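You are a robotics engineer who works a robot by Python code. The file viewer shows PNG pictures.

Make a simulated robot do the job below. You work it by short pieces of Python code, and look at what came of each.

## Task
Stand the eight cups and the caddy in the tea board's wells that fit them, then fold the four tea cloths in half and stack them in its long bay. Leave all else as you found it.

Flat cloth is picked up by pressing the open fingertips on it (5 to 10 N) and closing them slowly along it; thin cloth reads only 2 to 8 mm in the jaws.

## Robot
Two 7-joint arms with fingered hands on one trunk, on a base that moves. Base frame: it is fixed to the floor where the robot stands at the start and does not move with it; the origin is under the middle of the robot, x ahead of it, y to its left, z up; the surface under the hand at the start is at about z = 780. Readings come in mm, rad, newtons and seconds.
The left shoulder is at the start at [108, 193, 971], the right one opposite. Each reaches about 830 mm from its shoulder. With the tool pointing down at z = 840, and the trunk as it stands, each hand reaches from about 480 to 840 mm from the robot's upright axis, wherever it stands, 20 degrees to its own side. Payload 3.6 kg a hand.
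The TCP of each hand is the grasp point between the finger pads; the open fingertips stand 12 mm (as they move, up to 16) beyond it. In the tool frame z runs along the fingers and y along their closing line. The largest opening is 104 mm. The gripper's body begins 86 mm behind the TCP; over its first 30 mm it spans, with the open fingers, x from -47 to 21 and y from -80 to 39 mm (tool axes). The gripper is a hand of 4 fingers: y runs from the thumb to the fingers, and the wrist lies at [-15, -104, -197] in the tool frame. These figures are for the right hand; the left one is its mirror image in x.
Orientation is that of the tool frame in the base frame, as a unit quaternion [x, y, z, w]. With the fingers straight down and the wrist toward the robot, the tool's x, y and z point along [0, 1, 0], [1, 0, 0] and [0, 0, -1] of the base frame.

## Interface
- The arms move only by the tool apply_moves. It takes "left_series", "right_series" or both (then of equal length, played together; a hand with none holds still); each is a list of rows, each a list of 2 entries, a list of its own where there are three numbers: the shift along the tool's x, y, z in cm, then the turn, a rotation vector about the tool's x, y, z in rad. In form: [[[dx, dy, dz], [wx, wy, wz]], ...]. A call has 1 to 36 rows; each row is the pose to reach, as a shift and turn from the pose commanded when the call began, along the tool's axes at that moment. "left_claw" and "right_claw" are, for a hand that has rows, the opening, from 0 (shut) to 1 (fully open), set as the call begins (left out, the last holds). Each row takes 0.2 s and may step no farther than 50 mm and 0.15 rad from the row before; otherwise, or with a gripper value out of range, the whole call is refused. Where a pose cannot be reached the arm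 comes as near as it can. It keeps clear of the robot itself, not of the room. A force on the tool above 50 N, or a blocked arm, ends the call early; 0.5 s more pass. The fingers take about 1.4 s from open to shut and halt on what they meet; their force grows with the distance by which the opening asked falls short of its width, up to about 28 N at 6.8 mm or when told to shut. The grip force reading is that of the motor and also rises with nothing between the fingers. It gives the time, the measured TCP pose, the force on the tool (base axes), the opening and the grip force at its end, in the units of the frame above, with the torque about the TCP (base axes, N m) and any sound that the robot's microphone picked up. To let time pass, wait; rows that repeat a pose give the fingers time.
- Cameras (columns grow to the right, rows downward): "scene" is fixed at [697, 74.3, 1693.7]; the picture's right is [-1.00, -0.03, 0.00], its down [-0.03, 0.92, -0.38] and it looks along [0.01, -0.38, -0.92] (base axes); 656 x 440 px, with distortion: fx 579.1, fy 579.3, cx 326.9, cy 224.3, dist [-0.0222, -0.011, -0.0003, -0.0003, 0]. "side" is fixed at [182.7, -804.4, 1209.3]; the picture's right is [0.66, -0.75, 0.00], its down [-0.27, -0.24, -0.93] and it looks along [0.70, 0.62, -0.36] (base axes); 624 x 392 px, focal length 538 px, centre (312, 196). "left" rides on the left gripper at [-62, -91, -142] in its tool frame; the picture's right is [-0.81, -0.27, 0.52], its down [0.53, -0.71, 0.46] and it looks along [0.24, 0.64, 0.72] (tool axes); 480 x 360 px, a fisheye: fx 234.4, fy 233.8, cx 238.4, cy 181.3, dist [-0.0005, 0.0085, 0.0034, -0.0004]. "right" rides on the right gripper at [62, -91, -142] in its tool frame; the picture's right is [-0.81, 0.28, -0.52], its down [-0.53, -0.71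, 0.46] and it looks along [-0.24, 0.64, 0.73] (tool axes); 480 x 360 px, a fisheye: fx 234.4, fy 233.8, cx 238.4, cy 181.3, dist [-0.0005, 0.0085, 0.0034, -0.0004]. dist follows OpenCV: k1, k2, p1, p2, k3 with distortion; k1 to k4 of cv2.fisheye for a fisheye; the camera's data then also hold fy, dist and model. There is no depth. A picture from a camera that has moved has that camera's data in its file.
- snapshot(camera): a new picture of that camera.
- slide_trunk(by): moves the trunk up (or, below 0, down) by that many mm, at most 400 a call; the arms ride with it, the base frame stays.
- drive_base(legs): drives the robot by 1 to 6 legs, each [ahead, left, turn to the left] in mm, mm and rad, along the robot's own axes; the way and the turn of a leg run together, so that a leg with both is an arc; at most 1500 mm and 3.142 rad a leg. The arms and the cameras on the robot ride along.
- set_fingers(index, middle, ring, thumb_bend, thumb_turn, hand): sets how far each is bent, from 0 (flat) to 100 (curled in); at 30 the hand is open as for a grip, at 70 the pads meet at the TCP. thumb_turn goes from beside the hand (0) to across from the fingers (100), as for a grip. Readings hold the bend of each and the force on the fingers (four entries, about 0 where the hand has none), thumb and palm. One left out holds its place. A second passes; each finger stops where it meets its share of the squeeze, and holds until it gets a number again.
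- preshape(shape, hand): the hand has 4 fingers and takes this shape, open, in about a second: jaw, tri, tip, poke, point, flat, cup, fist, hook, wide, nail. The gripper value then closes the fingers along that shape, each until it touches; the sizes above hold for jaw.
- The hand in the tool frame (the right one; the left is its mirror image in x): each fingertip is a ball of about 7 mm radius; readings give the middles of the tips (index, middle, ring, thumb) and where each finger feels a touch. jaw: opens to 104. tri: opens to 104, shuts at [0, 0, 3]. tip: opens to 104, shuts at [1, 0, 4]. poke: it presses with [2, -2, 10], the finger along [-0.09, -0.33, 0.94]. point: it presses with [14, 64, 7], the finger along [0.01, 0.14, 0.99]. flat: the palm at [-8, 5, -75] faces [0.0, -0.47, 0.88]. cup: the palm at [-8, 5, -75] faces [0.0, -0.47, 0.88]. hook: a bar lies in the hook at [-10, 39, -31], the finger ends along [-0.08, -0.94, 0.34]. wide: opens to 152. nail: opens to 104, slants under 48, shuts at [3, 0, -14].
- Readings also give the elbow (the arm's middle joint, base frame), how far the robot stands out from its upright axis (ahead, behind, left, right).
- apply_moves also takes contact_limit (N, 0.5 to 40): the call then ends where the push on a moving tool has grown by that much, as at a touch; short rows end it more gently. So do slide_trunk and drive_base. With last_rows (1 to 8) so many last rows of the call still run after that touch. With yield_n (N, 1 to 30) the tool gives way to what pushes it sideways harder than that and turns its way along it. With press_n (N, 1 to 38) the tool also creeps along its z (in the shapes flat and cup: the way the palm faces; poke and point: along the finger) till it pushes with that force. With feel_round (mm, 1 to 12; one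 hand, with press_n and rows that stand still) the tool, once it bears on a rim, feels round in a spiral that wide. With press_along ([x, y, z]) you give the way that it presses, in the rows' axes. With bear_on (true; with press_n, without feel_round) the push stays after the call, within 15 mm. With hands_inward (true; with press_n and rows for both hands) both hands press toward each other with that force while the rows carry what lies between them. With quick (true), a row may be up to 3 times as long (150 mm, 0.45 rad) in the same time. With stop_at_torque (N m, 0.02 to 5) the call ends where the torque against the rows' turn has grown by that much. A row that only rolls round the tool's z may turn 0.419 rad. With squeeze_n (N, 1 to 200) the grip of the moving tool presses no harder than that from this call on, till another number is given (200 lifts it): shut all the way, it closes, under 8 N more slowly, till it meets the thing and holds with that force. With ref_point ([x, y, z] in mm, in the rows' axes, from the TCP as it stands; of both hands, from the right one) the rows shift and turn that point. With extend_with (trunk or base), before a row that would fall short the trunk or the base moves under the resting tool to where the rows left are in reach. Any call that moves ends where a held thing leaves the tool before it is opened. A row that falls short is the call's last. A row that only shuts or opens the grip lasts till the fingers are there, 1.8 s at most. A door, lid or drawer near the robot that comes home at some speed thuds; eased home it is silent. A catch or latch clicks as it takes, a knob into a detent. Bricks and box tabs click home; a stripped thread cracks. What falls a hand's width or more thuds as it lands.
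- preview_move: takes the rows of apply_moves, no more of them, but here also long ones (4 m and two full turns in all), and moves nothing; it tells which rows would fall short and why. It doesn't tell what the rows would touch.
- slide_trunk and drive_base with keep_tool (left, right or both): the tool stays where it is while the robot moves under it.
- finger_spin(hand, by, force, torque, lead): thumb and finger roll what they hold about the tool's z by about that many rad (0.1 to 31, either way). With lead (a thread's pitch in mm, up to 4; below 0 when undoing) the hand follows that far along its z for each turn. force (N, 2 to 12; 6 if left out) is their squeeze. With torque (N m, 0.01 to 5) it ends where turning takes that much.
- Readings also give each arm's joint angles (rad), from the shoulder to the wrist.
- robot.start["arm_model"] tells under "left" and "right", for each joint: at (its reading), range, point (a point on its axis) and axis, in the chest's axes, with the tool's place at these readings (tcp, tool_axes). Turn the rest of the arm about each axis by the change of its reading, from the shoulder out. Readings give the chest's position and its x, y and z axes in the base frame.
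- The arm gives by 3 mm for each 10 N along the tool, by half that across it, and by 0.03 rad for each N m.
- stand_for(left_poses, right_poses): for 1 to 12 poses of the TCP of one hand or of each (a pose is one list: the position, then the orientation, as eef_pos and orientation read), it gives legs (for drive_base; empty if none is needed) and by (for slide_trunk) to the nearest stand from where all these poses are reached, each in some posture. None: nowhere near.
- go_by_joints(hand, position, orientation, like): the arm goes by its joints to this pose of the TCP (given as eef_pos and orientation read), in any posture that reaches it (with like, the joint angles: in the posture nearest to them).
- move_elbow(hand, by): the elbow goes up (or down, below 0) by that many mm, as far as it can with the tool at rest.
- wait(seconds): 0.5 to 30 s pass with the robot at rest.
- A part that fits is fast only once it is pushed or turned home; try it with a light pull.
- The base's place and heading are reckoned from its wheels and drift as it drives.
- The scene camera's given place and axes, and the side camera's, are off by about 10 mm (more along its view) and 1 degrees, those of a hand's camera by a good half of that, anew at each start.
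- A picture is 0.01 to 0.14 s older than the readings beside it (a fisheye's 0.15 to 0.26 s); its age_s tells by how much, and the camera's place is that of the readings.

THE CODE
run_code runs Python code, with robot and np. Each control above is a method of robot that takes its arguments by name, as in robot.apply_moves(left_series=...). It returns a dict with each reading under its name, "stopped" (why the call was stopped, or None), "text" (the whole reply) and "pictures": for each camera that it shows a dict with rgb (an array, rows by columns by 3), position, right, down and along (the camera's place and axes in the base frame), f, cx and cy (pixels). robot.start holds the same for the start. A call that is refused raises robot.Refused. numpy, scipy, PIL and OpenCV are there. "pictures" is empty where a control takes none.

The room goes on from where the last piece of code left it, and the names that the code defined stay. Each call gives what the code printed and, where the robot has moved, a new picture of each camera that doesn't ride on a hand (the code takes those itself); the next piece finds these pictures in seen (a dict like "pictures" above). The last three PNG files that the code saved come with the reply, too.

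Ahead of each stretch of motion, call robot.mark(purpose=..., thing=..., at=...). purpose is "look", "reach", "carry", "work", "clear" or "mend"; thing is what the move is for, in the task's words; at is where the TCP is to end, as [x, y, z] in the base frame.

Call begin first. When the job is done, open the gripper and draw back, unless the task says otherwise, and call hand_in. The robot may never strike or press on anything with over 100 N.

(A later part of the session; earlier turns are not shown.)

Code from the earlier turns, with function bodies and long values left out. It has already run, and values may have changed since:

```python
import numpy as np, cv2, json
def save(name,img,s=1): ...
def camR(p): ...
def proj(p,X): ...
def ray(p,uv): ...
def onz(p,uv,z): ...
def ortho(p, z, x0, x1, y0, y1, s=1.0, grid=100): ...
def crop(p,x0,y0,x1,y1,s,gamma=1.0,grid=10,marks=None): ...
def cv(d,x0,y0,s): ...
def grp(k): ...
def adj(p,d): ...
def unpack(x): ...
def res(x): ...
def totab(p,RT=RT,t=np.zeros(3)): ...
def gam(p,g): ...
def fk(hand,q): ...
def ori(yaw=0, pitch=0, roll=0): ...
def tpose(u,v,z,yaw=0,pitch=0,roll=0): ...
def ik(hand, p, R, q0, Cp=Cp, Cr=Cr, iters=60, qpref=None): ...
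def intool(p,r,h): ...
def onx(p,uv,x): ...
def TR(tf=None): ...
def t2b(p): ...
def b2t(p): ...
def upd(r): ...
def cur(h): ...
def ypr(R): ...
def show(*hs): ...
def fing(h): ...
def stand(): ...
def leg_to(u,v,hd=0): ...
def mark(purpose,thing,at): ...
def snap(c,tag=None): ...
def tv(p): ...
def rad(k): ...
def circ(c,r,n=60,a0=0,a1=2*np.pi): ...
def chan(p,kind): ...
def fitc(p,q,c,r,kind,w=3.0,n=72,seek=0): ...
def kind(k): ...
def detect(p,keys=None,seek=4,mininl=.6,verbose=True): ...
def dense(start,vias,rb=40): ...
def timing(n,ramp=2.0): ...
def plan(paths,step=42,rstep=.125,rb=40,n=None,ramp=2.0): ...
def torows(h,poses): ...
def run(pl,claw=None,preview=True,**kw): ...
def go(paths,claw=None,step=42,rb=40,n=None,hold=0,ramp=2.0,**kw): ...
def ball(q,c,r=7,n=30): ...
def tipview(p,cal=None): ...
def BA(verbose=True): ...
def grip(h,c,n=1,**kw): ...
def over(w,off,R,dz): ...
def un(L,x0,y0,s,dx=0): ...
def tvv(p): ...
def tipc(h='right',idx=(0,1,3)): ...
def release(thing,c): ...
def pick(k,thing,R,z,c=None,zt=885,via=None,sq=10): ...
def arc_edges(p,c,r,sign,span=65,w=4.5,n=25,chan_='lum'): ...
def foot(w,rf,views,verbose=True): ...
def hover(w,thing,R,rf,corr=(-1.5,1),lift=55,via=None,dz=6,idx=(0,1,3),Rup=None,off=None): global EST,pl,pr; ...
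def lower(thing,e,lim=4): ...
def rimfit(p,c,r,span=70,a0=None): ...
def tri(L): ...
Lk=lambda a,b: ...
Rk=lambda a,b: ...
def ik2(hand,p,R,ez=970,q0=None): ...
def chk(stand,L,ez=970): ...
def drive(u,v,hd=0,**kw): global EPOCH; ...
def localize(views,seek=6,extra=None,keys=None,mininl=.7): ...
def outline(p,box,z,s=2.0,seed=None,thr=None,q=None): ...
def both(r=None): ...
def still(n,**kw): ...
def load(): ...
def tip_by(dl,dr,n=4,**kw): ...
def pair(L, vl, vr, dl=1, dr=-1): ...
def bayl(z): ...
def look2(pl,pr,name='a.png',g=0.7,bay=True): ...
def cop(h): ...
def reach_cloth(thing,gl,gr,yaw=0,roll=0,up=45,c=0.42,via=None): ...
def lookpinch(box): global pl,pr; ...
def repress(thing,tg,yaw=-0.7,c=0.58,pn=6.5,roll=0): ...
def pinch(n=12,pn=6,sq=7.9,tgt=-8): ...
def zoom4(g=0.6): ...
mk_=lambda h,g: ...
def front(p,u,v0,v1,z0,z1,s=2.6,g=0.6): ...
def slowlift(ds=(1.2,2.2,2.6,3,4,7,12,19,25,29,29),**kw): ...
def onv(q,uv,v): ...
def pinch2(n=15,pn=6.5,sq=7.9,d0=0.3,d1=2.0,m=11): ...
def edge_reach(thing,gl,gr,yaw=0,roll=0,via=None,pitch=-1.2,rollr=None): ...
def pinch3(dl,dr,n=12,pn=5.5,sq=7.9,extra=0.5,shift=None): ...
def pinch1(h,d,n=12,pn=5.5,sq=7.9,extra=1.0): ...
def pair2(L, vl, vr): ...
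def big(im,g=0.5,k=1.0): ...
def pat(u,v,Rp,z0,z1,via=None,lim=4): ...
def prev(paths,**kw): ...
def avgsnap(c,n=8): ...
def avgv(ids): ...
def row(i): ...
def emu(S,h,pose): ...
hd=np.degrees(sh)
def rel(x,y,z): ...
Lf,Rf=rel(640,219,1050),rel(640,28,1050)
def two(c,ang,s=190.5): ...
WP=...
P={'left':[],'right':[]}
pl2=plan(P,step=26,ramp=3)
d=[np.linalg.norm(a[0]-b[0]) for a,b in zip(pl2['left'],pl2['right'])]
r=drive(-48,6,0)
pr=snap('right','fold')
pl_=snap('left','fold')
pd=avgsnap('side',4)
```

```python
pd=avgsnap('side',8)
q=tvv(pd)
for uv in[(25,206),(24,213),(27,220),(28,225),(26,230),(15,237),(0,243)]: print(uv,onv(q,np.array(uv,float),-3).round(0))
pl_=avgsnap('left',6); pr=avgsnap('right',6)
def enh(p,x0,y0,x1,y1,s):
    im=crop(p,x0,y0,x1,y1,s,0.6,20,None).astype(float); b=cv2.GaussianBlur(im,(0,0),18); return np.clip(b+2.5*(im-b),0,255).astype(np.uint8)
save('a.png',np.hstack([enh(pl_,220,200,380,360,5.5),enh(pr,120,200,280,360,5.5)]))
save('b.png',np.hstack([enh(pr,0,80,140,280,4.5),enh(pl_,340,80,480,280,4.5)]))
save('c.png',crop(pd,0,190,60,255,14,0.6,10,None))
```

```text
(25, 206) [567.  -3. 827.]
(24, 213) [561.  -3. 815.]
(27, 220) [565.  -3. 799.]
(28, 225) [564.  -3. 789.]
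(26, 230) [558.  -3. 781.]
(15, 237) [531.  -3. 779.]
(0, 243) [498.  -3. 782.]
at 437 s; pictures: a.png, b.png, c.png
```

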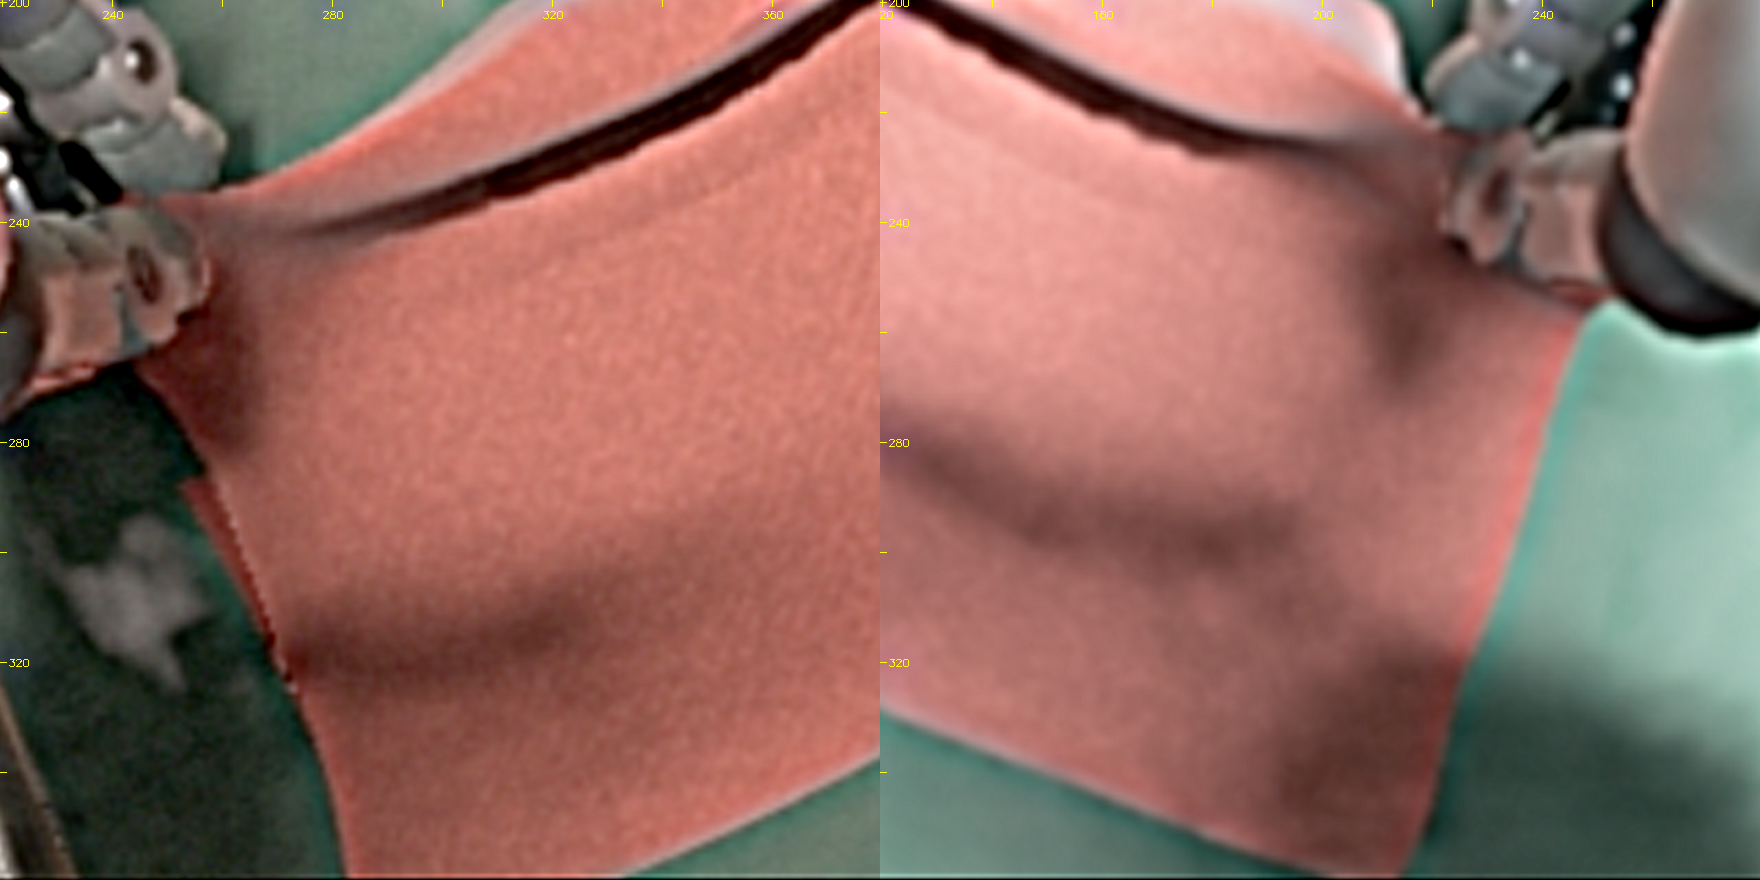

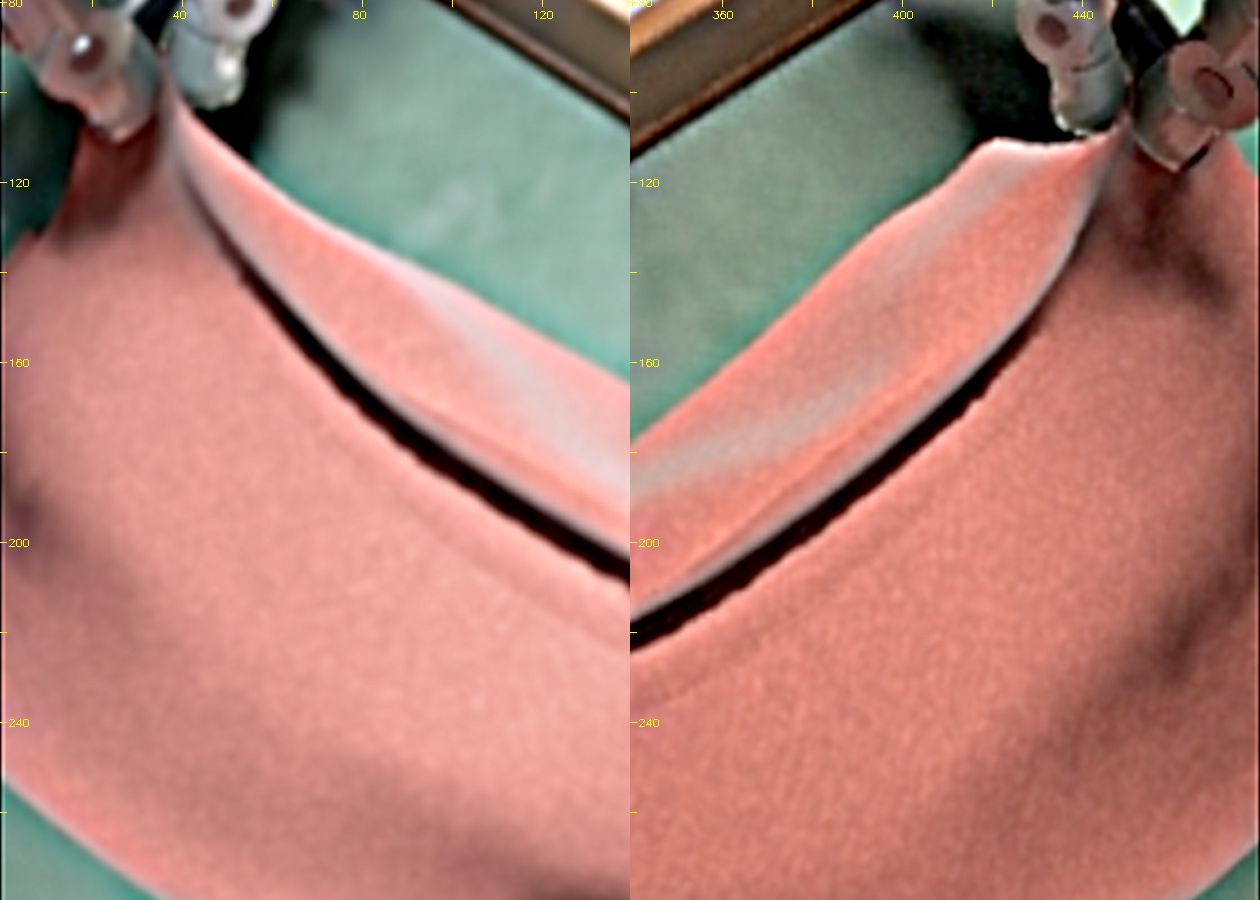

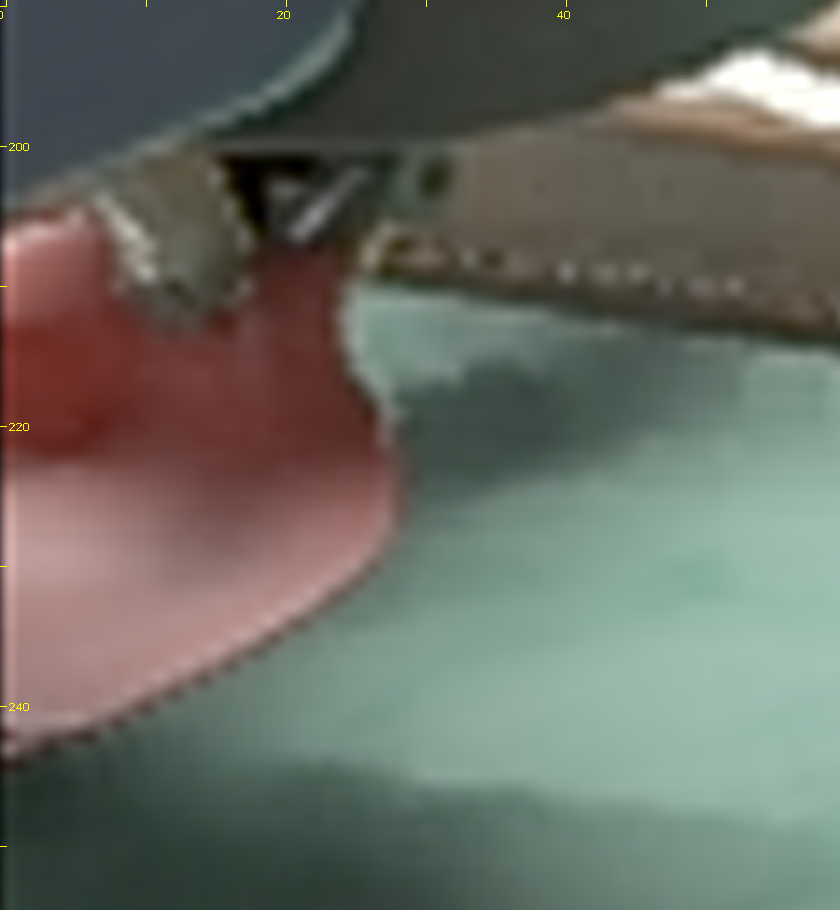

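```python
Pth=pair2([(560,559,835,835,-8,15),(515,514,872,872,-3,25),(468,467,916,916,2,15),(440,439,905,905,2,12),(420,419,880,880,0,10),(440,439,868,868,-2,12),(480,479,843,843,-6,20),(512,511,818,818,-10)],225.5,30.5)
pl2=plan(Pth,step=16,ramp=2.5); t=robot.preview_move(**{h+'_series':torows(h,v) for h,v in pl2.items()})['text']; print(len(pl2['left']),t[:400])
chk((-46,14,0),[('left',(420,225,880,0,0,0)),('right',(420,30,880,0,0,0)),('left',(440,225,792,0,0,0)),('right',(440,30,792,0,0,0))],970)
```

```text
22 every row is in reach
left fingertips at the last pose, as now bent (base frame): [[384.0, 405.0, 815.0], [375.0, 422.0, 817.0], [379.0, 440.0, 884.0], [370.0, 408.0, 819.0]]
right fingertips at the last pose, as now bent (base frame): [[454.0, 242.0, 815.0], [460.0, 226.0, 817.0], [477.0, 215.0, 884.0], [447.0, 230.0, 818.0]]
(-46, 14, 0)
   left (420, 225, 880, 0, 0, 0) err 0.0 elbow [206. 485. 970.] wrist [ 316.  240. 1077.] [ 2.14  1.18 -0.99  2.39  1.28 -1.67  1.11]
   right (420, 30, 880, 0, 0, 0) err 0.0 elbow [ 367. -253.  981.] wrist [ 316.   15. 1077.] [ 2.26  0.33 -1.19  2.16  1.1  -2.    1.6 ]
   left (440, 225, 792, 0, 0, 0) err 0.0 elbow [193. 491. 970.] wrist [336. 240. 989.] [ 2.23  1.23 -1.46  2.39  1.02 -1.38  1.2 ]
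   right (440, 30, 792, 0, 0, 0) err 0.0 elbow [ 361. -273.  970.] wrist [336.  15. 989.] [ 2.25  0.4  -1.5   2.16  0.96 -1.74  1.69]
at 437 s; pictures: scene, side
```

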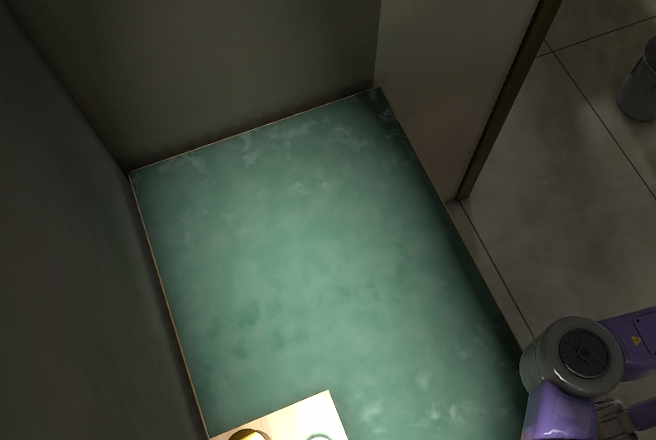

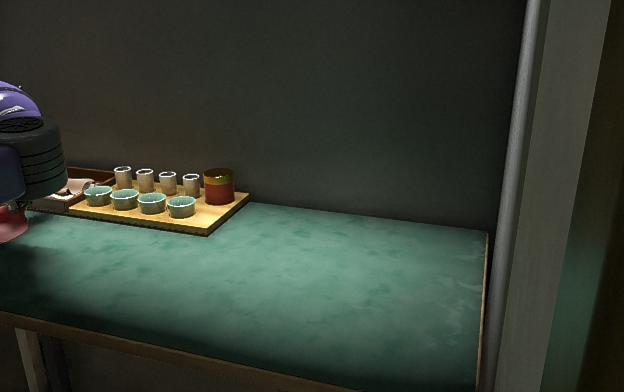

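```python
mark('mend','red tea cloth',(432,30,892))
go(pair2([(560,559,835,835,-8,15),(515,514,872,872,-3,25),(470,469,912,912,2,15),(447,446,905,905,2,10),(432,431,888,888,1)],225.5,30.5),step=16,ramp=2.5)
both()
pr=snap('right','fold'); pl_=snap('left','fold'); look2(pl_,pr,bay=False,g=0.7)
save('b.png',np.hstack([ortho(gam(tv(p),.7),780,380,620,-40,290,2.5,50) for p in (pl_,pr)]))
```

```text
left t=440.5 [432.4 225.3 888. ] [0.1 0.8 0.2] F [0.  0.1 0. ] gap 0.0 grip 7.7 elbow [208. 484. 980.] q [ 2.13  1.18 -1.03  2.36  1.24 -1.64  1.1 ]
right t=440.5 [431.5  30.6 888.2] [-0.   0.8  0.2] F [ 0.4 -0.3  0.1] gap 0.6 grip 8.0 elbow [ 353. -270. 1049.] q [ 2.46  0.38 -1.42  2.12  1.2  -1.77  1.67]
left tri tips [[-9.3, -1.9, 3.0], [10.7, -3.9, 1.8], [24.0, -5.3, -66.2], [-0.8, -14.0, 2.3]] bend [71.0, 73.0, 100.0, 63.0, 100.0] ff [0.0, 0.1, 0.0, 0.1, 0.1, 0.0] {'left_touch': [None, [12.9, 26.8, 11.4], None, None]}
right tri tips [[8.4, -2.1, 2.9], [-9.7, -2.6, 1.5], [-24.9, -4.2, -66.7], [1.6, -14.3, 2.0]] bend [72.0, 73.0, 100.0, 63.0, 100.0] ff [0.0, 0.0, 0.0, 0.1, 0.0, 0.0] {'right_touch': [[12.6, 29.4, 12.0], None, None, None]}
at 441 s; pictures: scene, side, a.png, b.png
```

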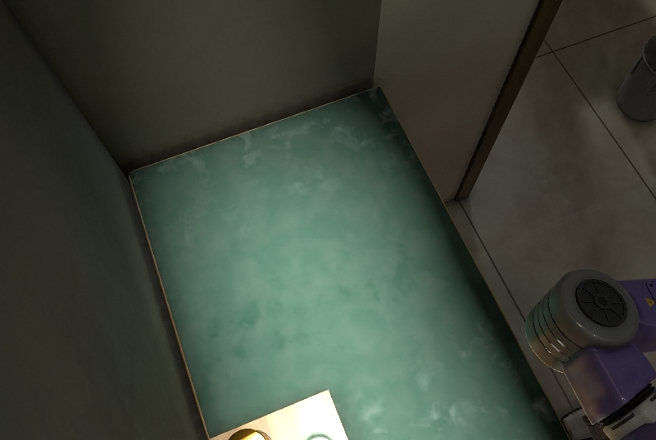

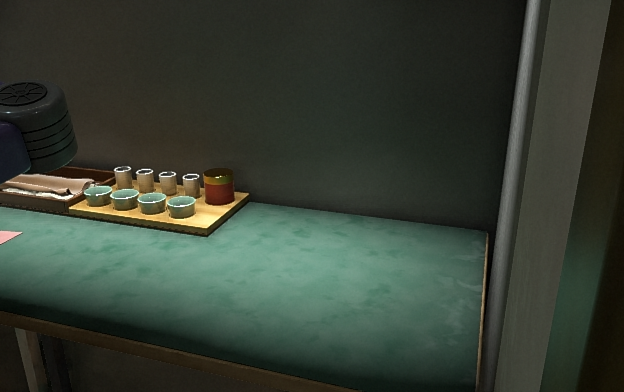

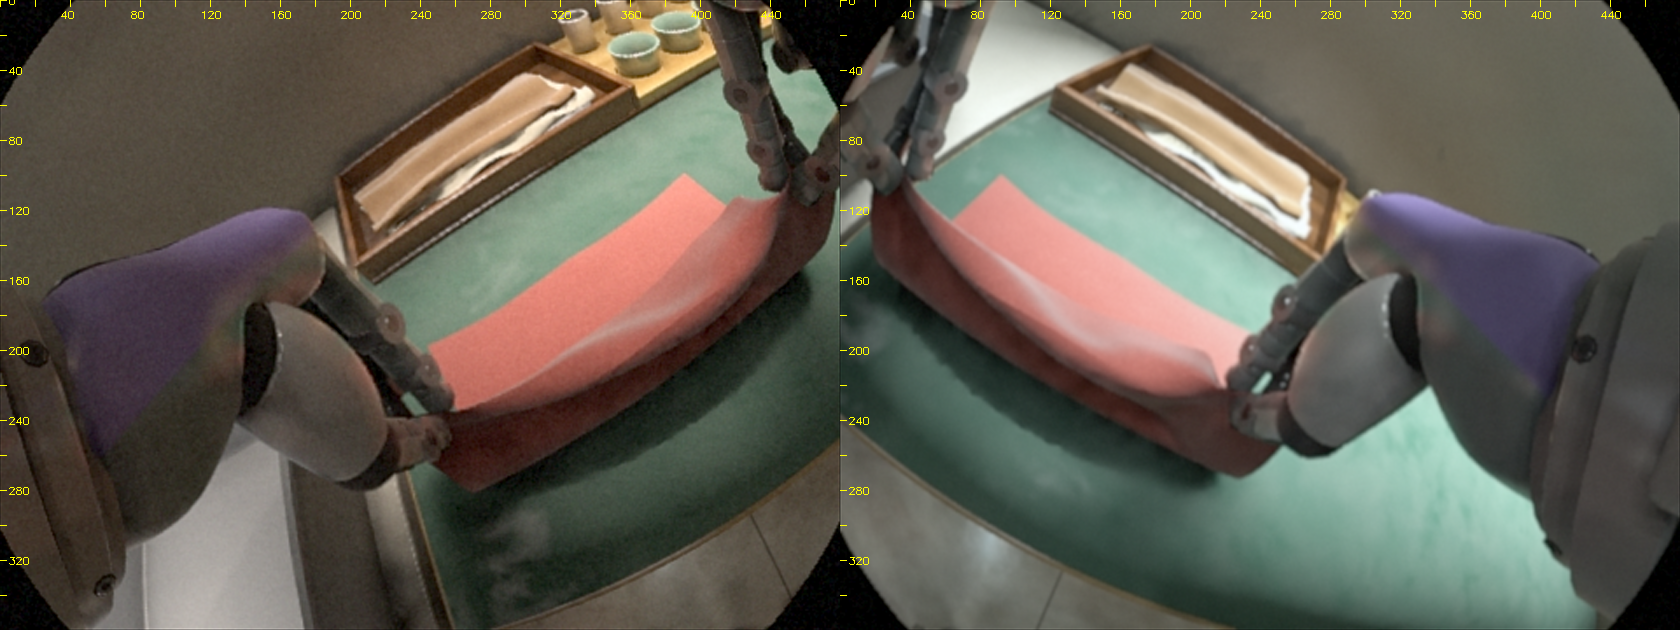

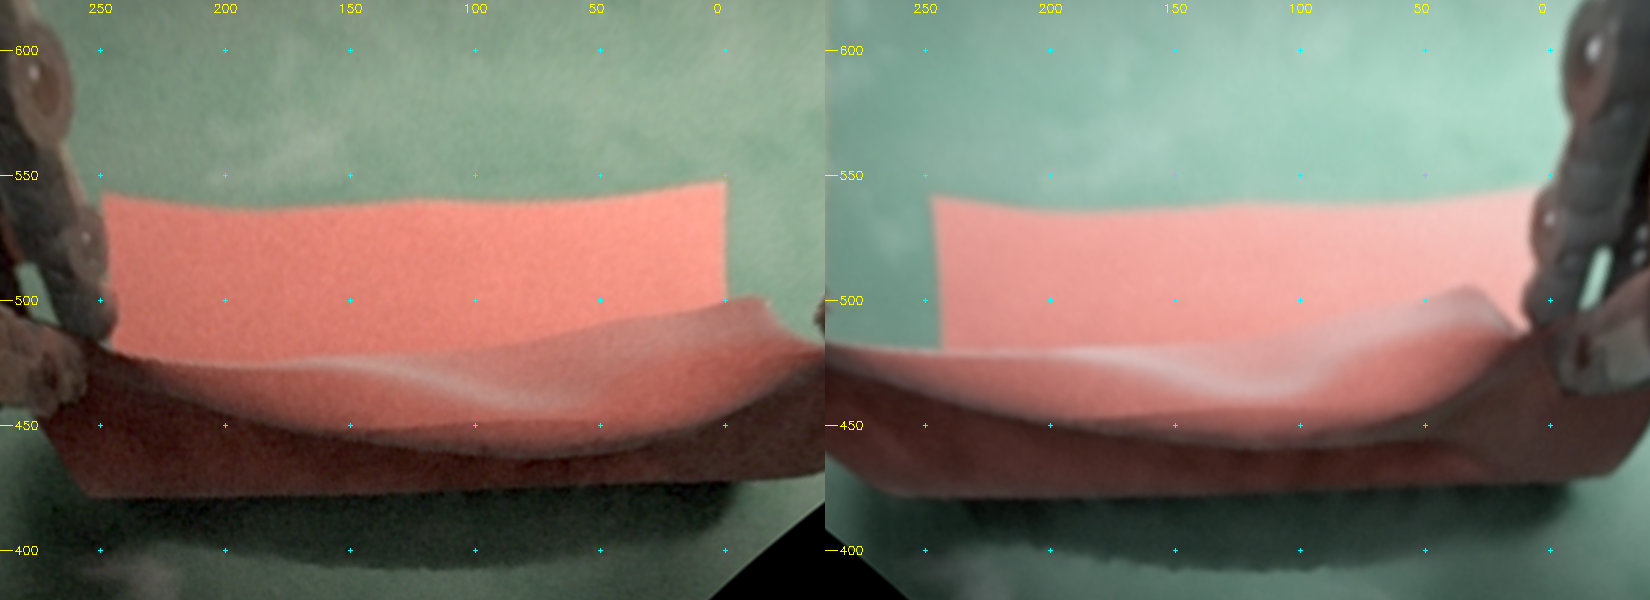

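```python
mark('work','red tea cloth',(520,30,802))
go(pair2([(440,441,872,872,-1,10),(483,485,832,832,-7,20),(512,515,807,807,-12,6),(518,521,802,802,-14)],225.5,30),step=14,ramp=2.5)
both()
pr=snap('right','fold'); pl_=snap('left','fold'); look2(pl_,pr,bay=False,g=0.7)
save('b.png',np.hstack([ortho(gam(tv(p),.7),782,380,620,-40,290,2.5,50) for p in (pl_,pr)]))
pd=avgsnap('side',4); save('c.png',crop(pd,0,190,60,260,12,0.6,10,None))
```

```text
left t=443.7 [518.1 225.6 802.1] [ -0.3 -14.2  -0.1] F [-0.1 -0.7  0.5] gap 0.0 grip 8.0 elbow [267. 440. 949.] q [ 2.04  0.94 -1.18  1.86  1.2  -1.56  0.85]
right t=443.7 [521.2  29.5 802. ] [  0.  -13.7  -0.1] F [ 0.3 -0.1  0. ] gap 0.6 grip 7.8 elbow [ 364. -255.  994.] q [ 2.28  0.34 -1.5   1.65  1.22 -1.54  1.3 ]
left tri tips [[-9.3, -1.9, 3.0], [10.7, -3.9, 1.8], [24.0, -5.3, -66.2], [-0.8, -14.0, 2.3]] bend [71.0, 73.0, 100.0, 63.0, 100.0] ff [0.0, 0.0, 0.1, 0.1, 0.0, 0.0] {'left_touch': [None, [12.9, 26.8, 11.4], None, None]}
right tri tips [[8.4, -2.1, 2.9], [-9.7, -2.6, 1.5], [-24.9, -4.2, -66.7], [1.6, -14.3, 2.0]] bend [72.0, 73.0, 100.0, 63.0, 100.0] ff [0.1, 0.0, 0.0, 0.0, 0.0, 0.0] {'right_touch': [[12.6, 29.4, 12.0], None, None, None]}
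at 444 s; pictures: scene, side, a.png, b.png, c.png
```

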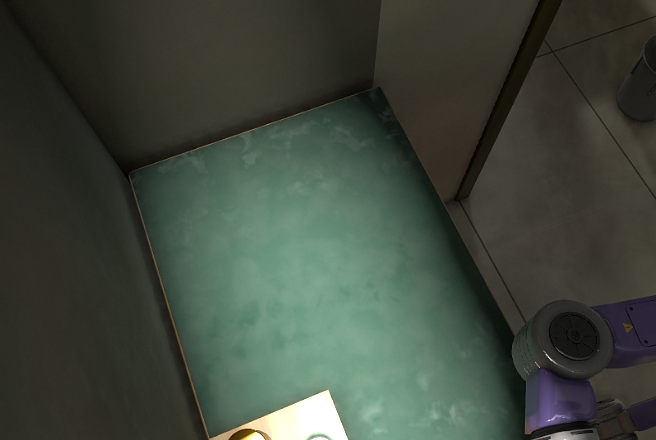

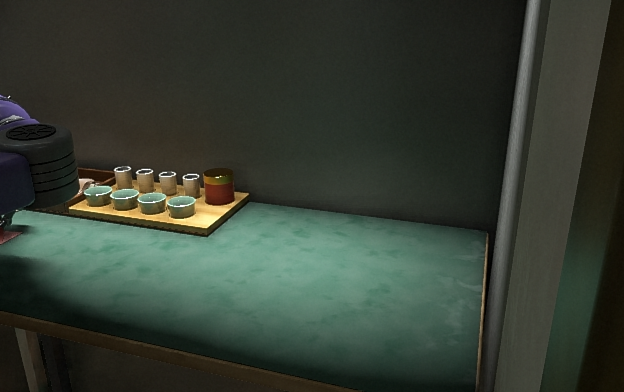

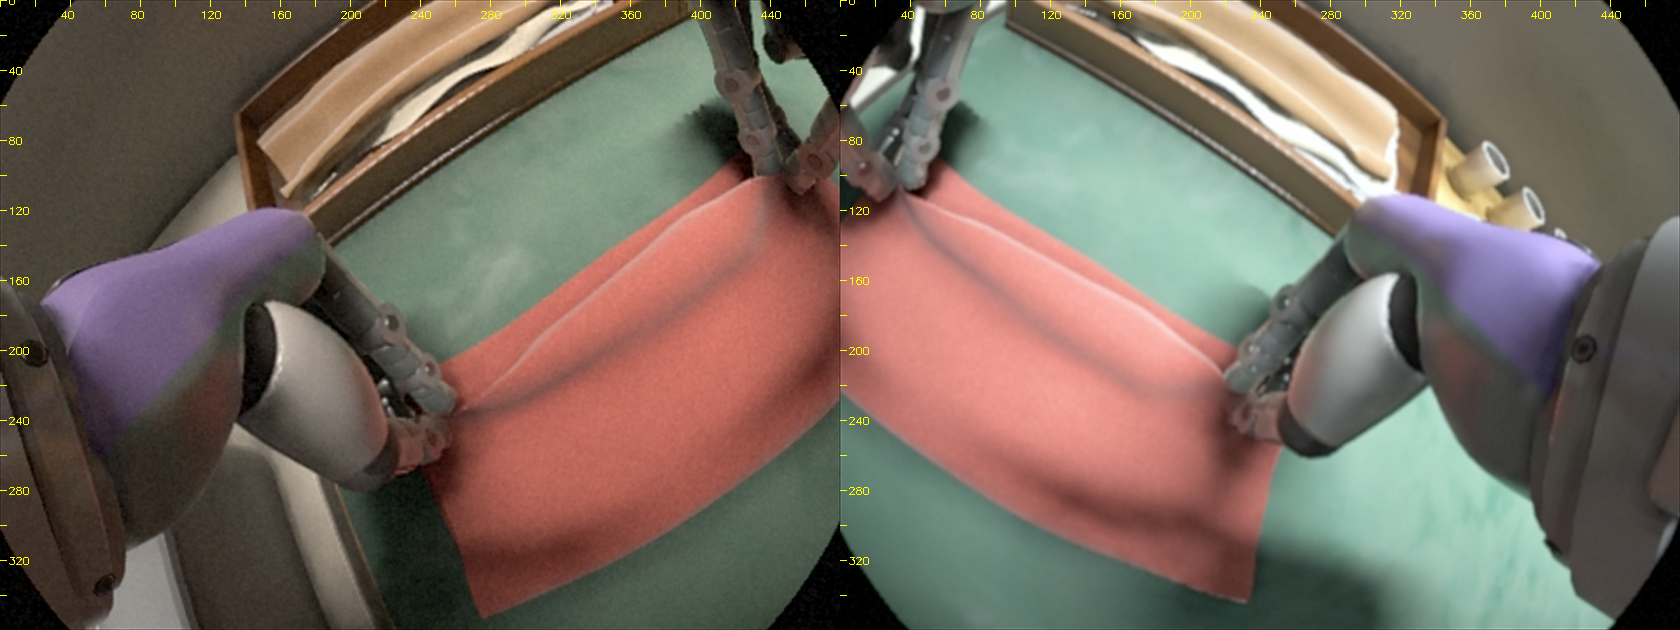

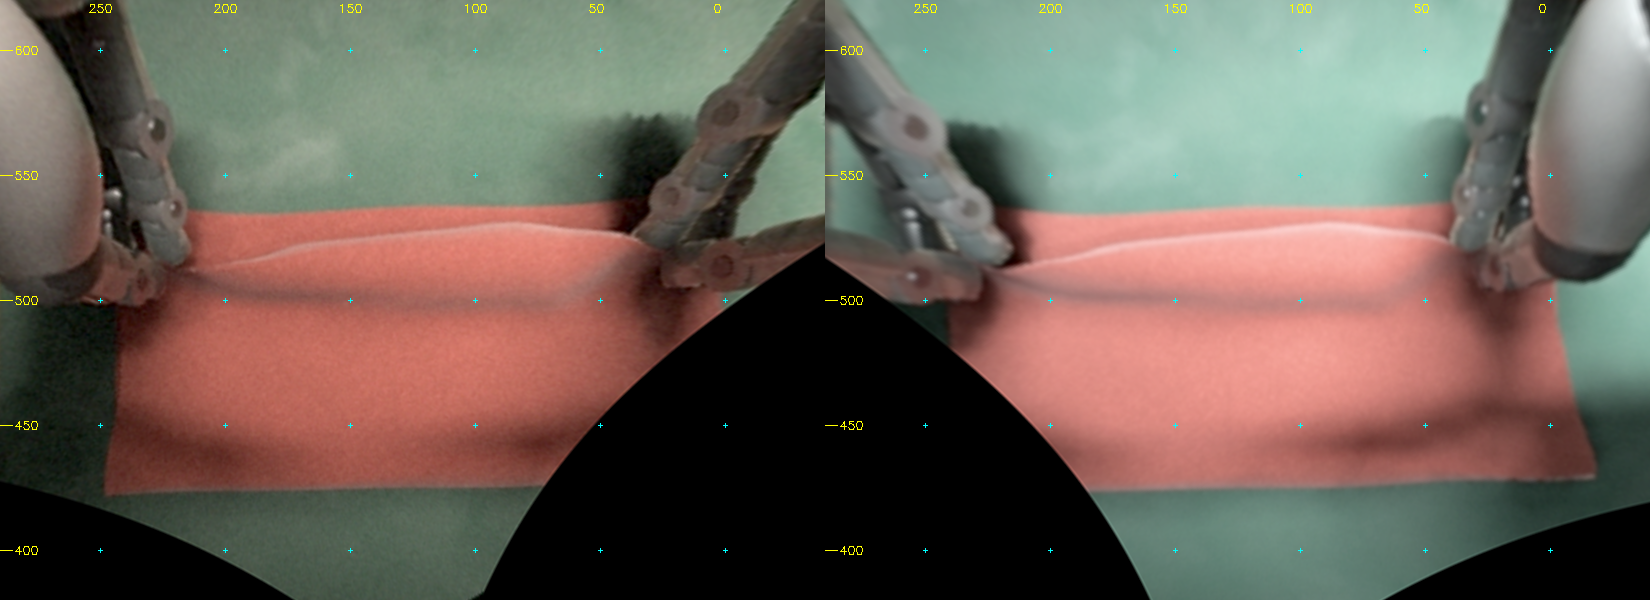

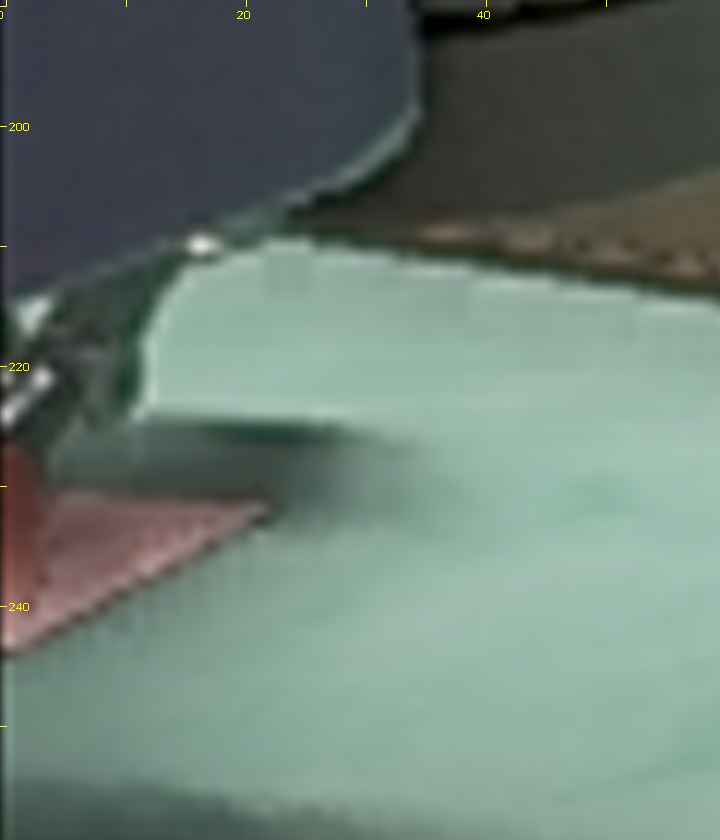

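```python
mark('work','red tea cloth',(532,30,798))
go(pair2([(529,532,798,798,-16)],225.5,30),step=6,ramp=1)
mark('clear','red tea cloth',(500,25,850))
run({h:[(np.array([u+d,v,z]),ori(0,p)) for u,z,p in[(532,798,-16),(536,798,-16),(540,800,-16),(544,806,-15),(545,818,-13),(538,835,-10),(520,848,-7),(495,852,-4),(472,850,-2),(460,848,-1)]] for h,v,d in(('left',224,0),('right',24,4))},claw={'left':.25,'right':.25})
both()
pr=snap('right','fold'); pl_=snap('left','fold'); look2(pl_,pr,bay=False,g=0.7)
save('b.png',np.hstack([ortho(gam(tv(p),.7),783,380,620,-40,290,2.5,50) for p in (pl_,pr)]))
pd=avgsnap('side',4); save('c.png',crop(pd,0,190,60,260,12,0.6,10,None))
```

```text
left t=447.0 [459.3 224.  848.3] [ 0.1 -1.1  0.3] F [0. 0. 0.] gap 26.9 grip 0.0 elbow [216. 478. 965.] q [ 2.05  1.14 -1.1   2.28  1.14 -1.55  1.07]
right t=447.0 [463.2  23.6 847.6] [-0.1 -0.6 -0. ] F [ 0.7 -0.4 -0.1] gap 25.8 grip 0.1 elbow [ 354. -280. 1024.] q [ 2.38  0.42 -1.49  2.06  1.1  -1.66  1.6 ]
left tri tips [[-8.9, 20.1, 4.1], [9.6, 20.6, 4.5], [25.3, -7.0, -55.2], [-0.6, -20.9, 1.9]] bend [60.0, 60.0, 95.0, 59.0, 100.0] ff [0.1, 0.1, 0.0, 0.0, 0.1, 0.0] {'left_touch': [None, [12.9, 26.8, 11.4], None, None]}
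right tri tips [[8.1, 19.6, 3.6], [-8.6, 21.3, 4.7], [-24.7, -6.3, -56.1], [0.2, -21.0, 3.4]] bend [59.0, 60.0, 95.0, 60.0, 100.0] ff [0.0, 0.1, 0.0, 0.1, 0.1, 0.1] {'right_touch': [[12.6, 29.4, 12.0], None, None, None]}
at 447 s; pictures: scene, side, a.png, b.png, c.png
```

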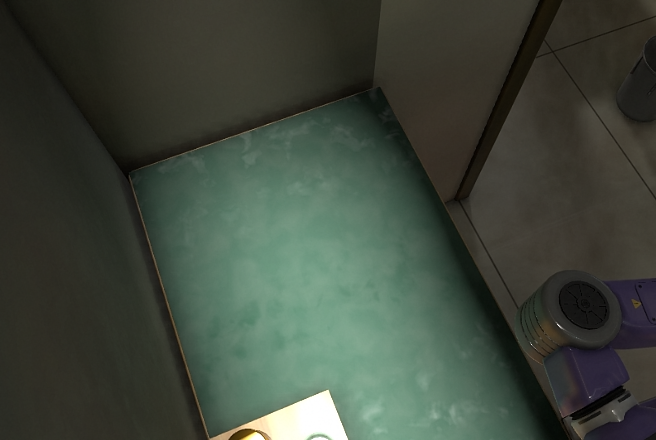

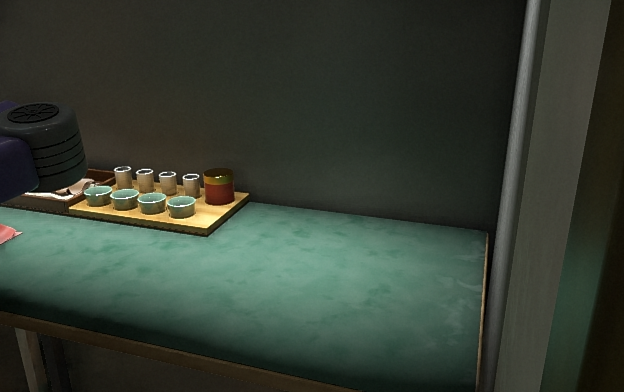

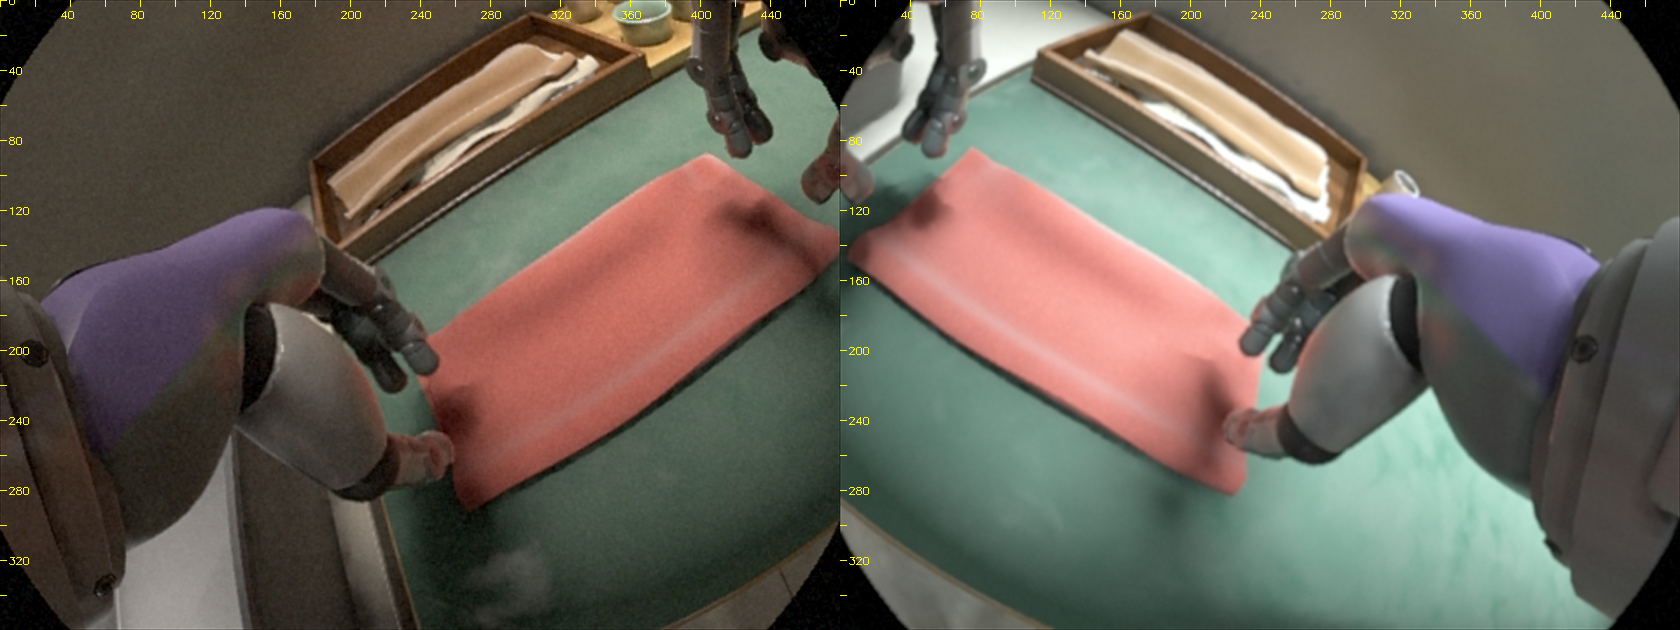

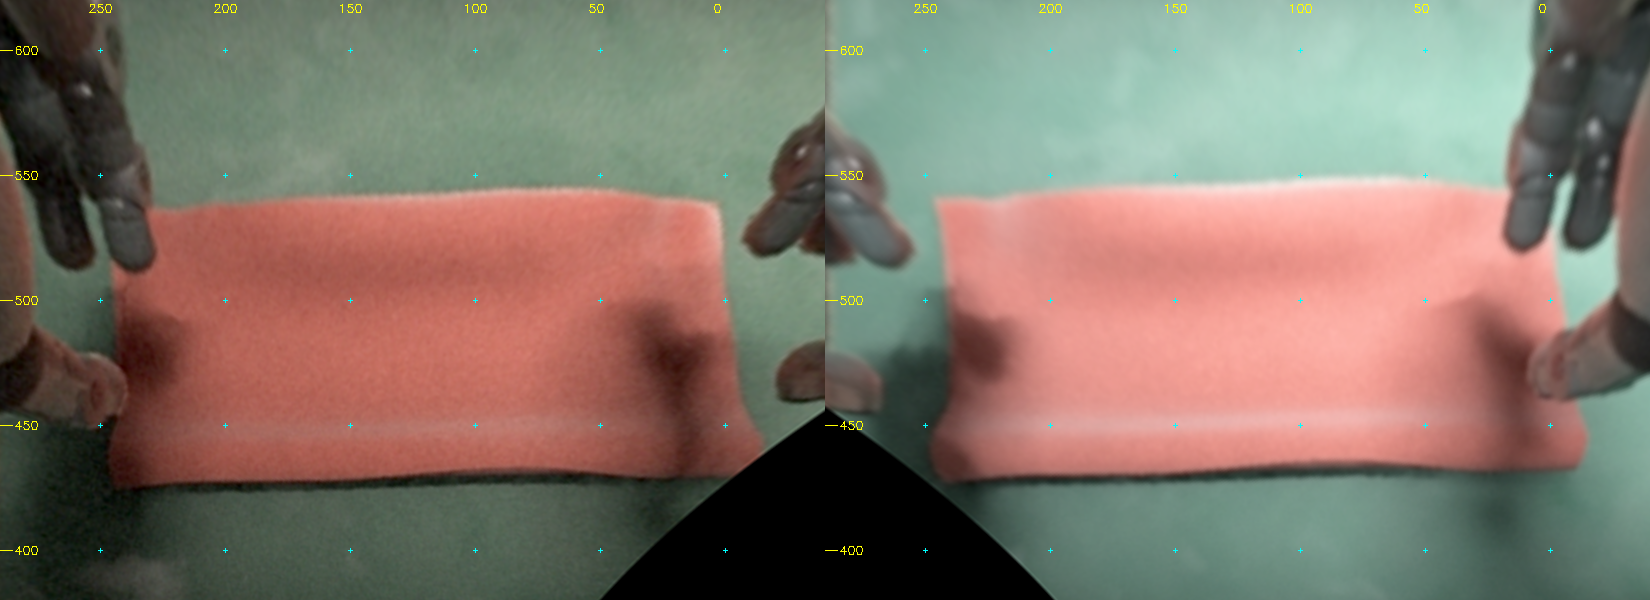

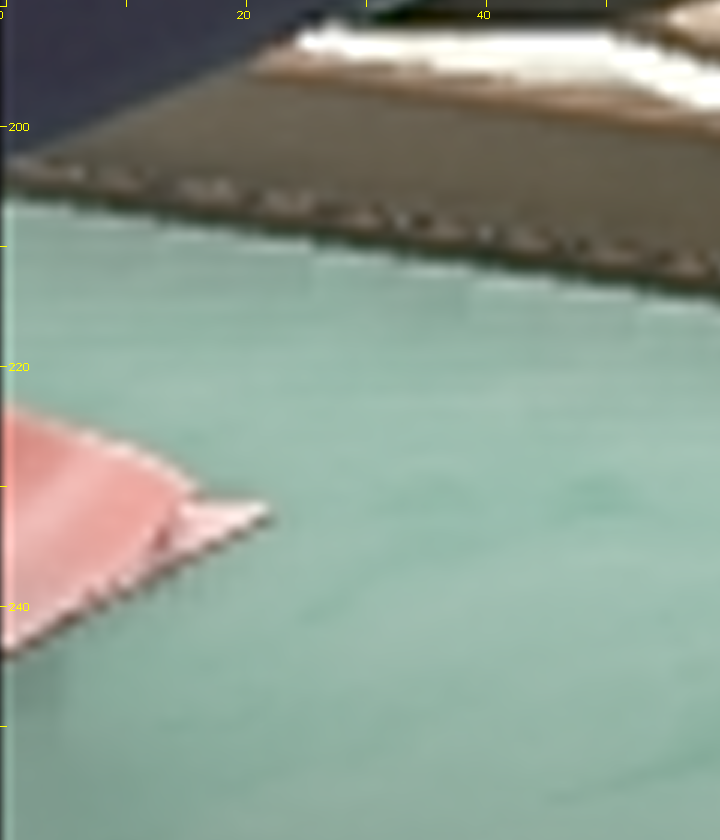

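```python
for p_ in (7,4,1):
    R2=ori(0,p_,0); z=779+1+11+20.5*np.sin(np.radians(p_))
    Pth={'left':[(np.array([437,218,822.]),R2,18),(np.array([436,218,z]),R2)],'right':[(np.array([443,16,822.]),R2,18),(np.array([442,16,z]),R2)]}
    pl2=plan(Pth,step=14,ramp=2.5); t=robot.preview_move(**{h+'_series':torows(h,v) for h,v in pl2.items()})['text']; print(p_,z,t[:200])
    if t.startswith('every row'): break
mark('reach','red tea cloth',(442,16,z))
run(pl2); both(); load()
pr=snap('right','pinch'); pl_=snap('left','pinch'); look2(pl_,pr,bay=False,g=0.7)
save('c.png',np.hstack([crop(pl_,360,60,480,180,7,0.6,20,None),crop(pr,0,50,120,170,7,0.6,20,None)]))
```

```text
7 793.4983215398055 every row is in reach
left fingertips at the last pose, as now bent (base frame): [[338.0, 378.0, 792.0], [331.0, 394.0, 792.0], [294.0, 395.0, 848.0], [297.0, 370.0, 789.0]]
right fingertips at the l
left t=448.9 [436.  218.3 794.5] [ 0.2  6.7 -0.4] F [-0.6  0.3  2.9] gap 26.9 grip 0.2 elbow [185. 493. 950.] q [ 1.92  1.24 -1.23  2.49  0.81 -1.42  1.25]
right t=448.9 [441.7  16.4 794.5] [-0.   6.5  0. ] F [ 0.1 -0.3  2.9] gap 26.1 grip 0.0 elbow [ 355. -285.  995.] q [ 2.3   0.43 -1.63  2.24  0.84 -1.69  1.78]
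left tri tips [[-8.9, 20.1, 4.1], [9.6, 20.6, 4.5], [24.8, -6.6, -55.3], [-0.6, -20.9, 1.9]] bend [60.0, 60.0, 95.0, 59.0, 100.0] ff [0.0, 0.1, 0.0, 0.0, 3.0, 0.1] {'left_touch': [None, None, None, [-2.5, -23.7, 11.4]]}
right tri tips [[8.1, 19.6, 3.6], [-8.6, 21.3, 4.7], [-24.7, -6.3, -56.1], [0.2, -21.0, 3.4]] bend [59.0, 60.0, 95.0, 60.0, 100.0] ff [0.0, 0.0, 0.0, 0.1, 2.8, 0.0] {'right_touch': [None, None, None, [2.7, -23.9, 11.4]]}
left F [-0.6  0.3  2.9] T [0.002 0.054 0.   ] centre of push u,v (mm) [-19.   1.] [-0.08, -0.42, 0.05]
right F [ 0.1 -0.3  2.9] T [-0.002  0.121  0.01 ] centre of push u,v (mm) [-42.  -1.] [1.57, 0.17, 4.11]
at 449 s; pictures: scene, side, a.png, c.png
```

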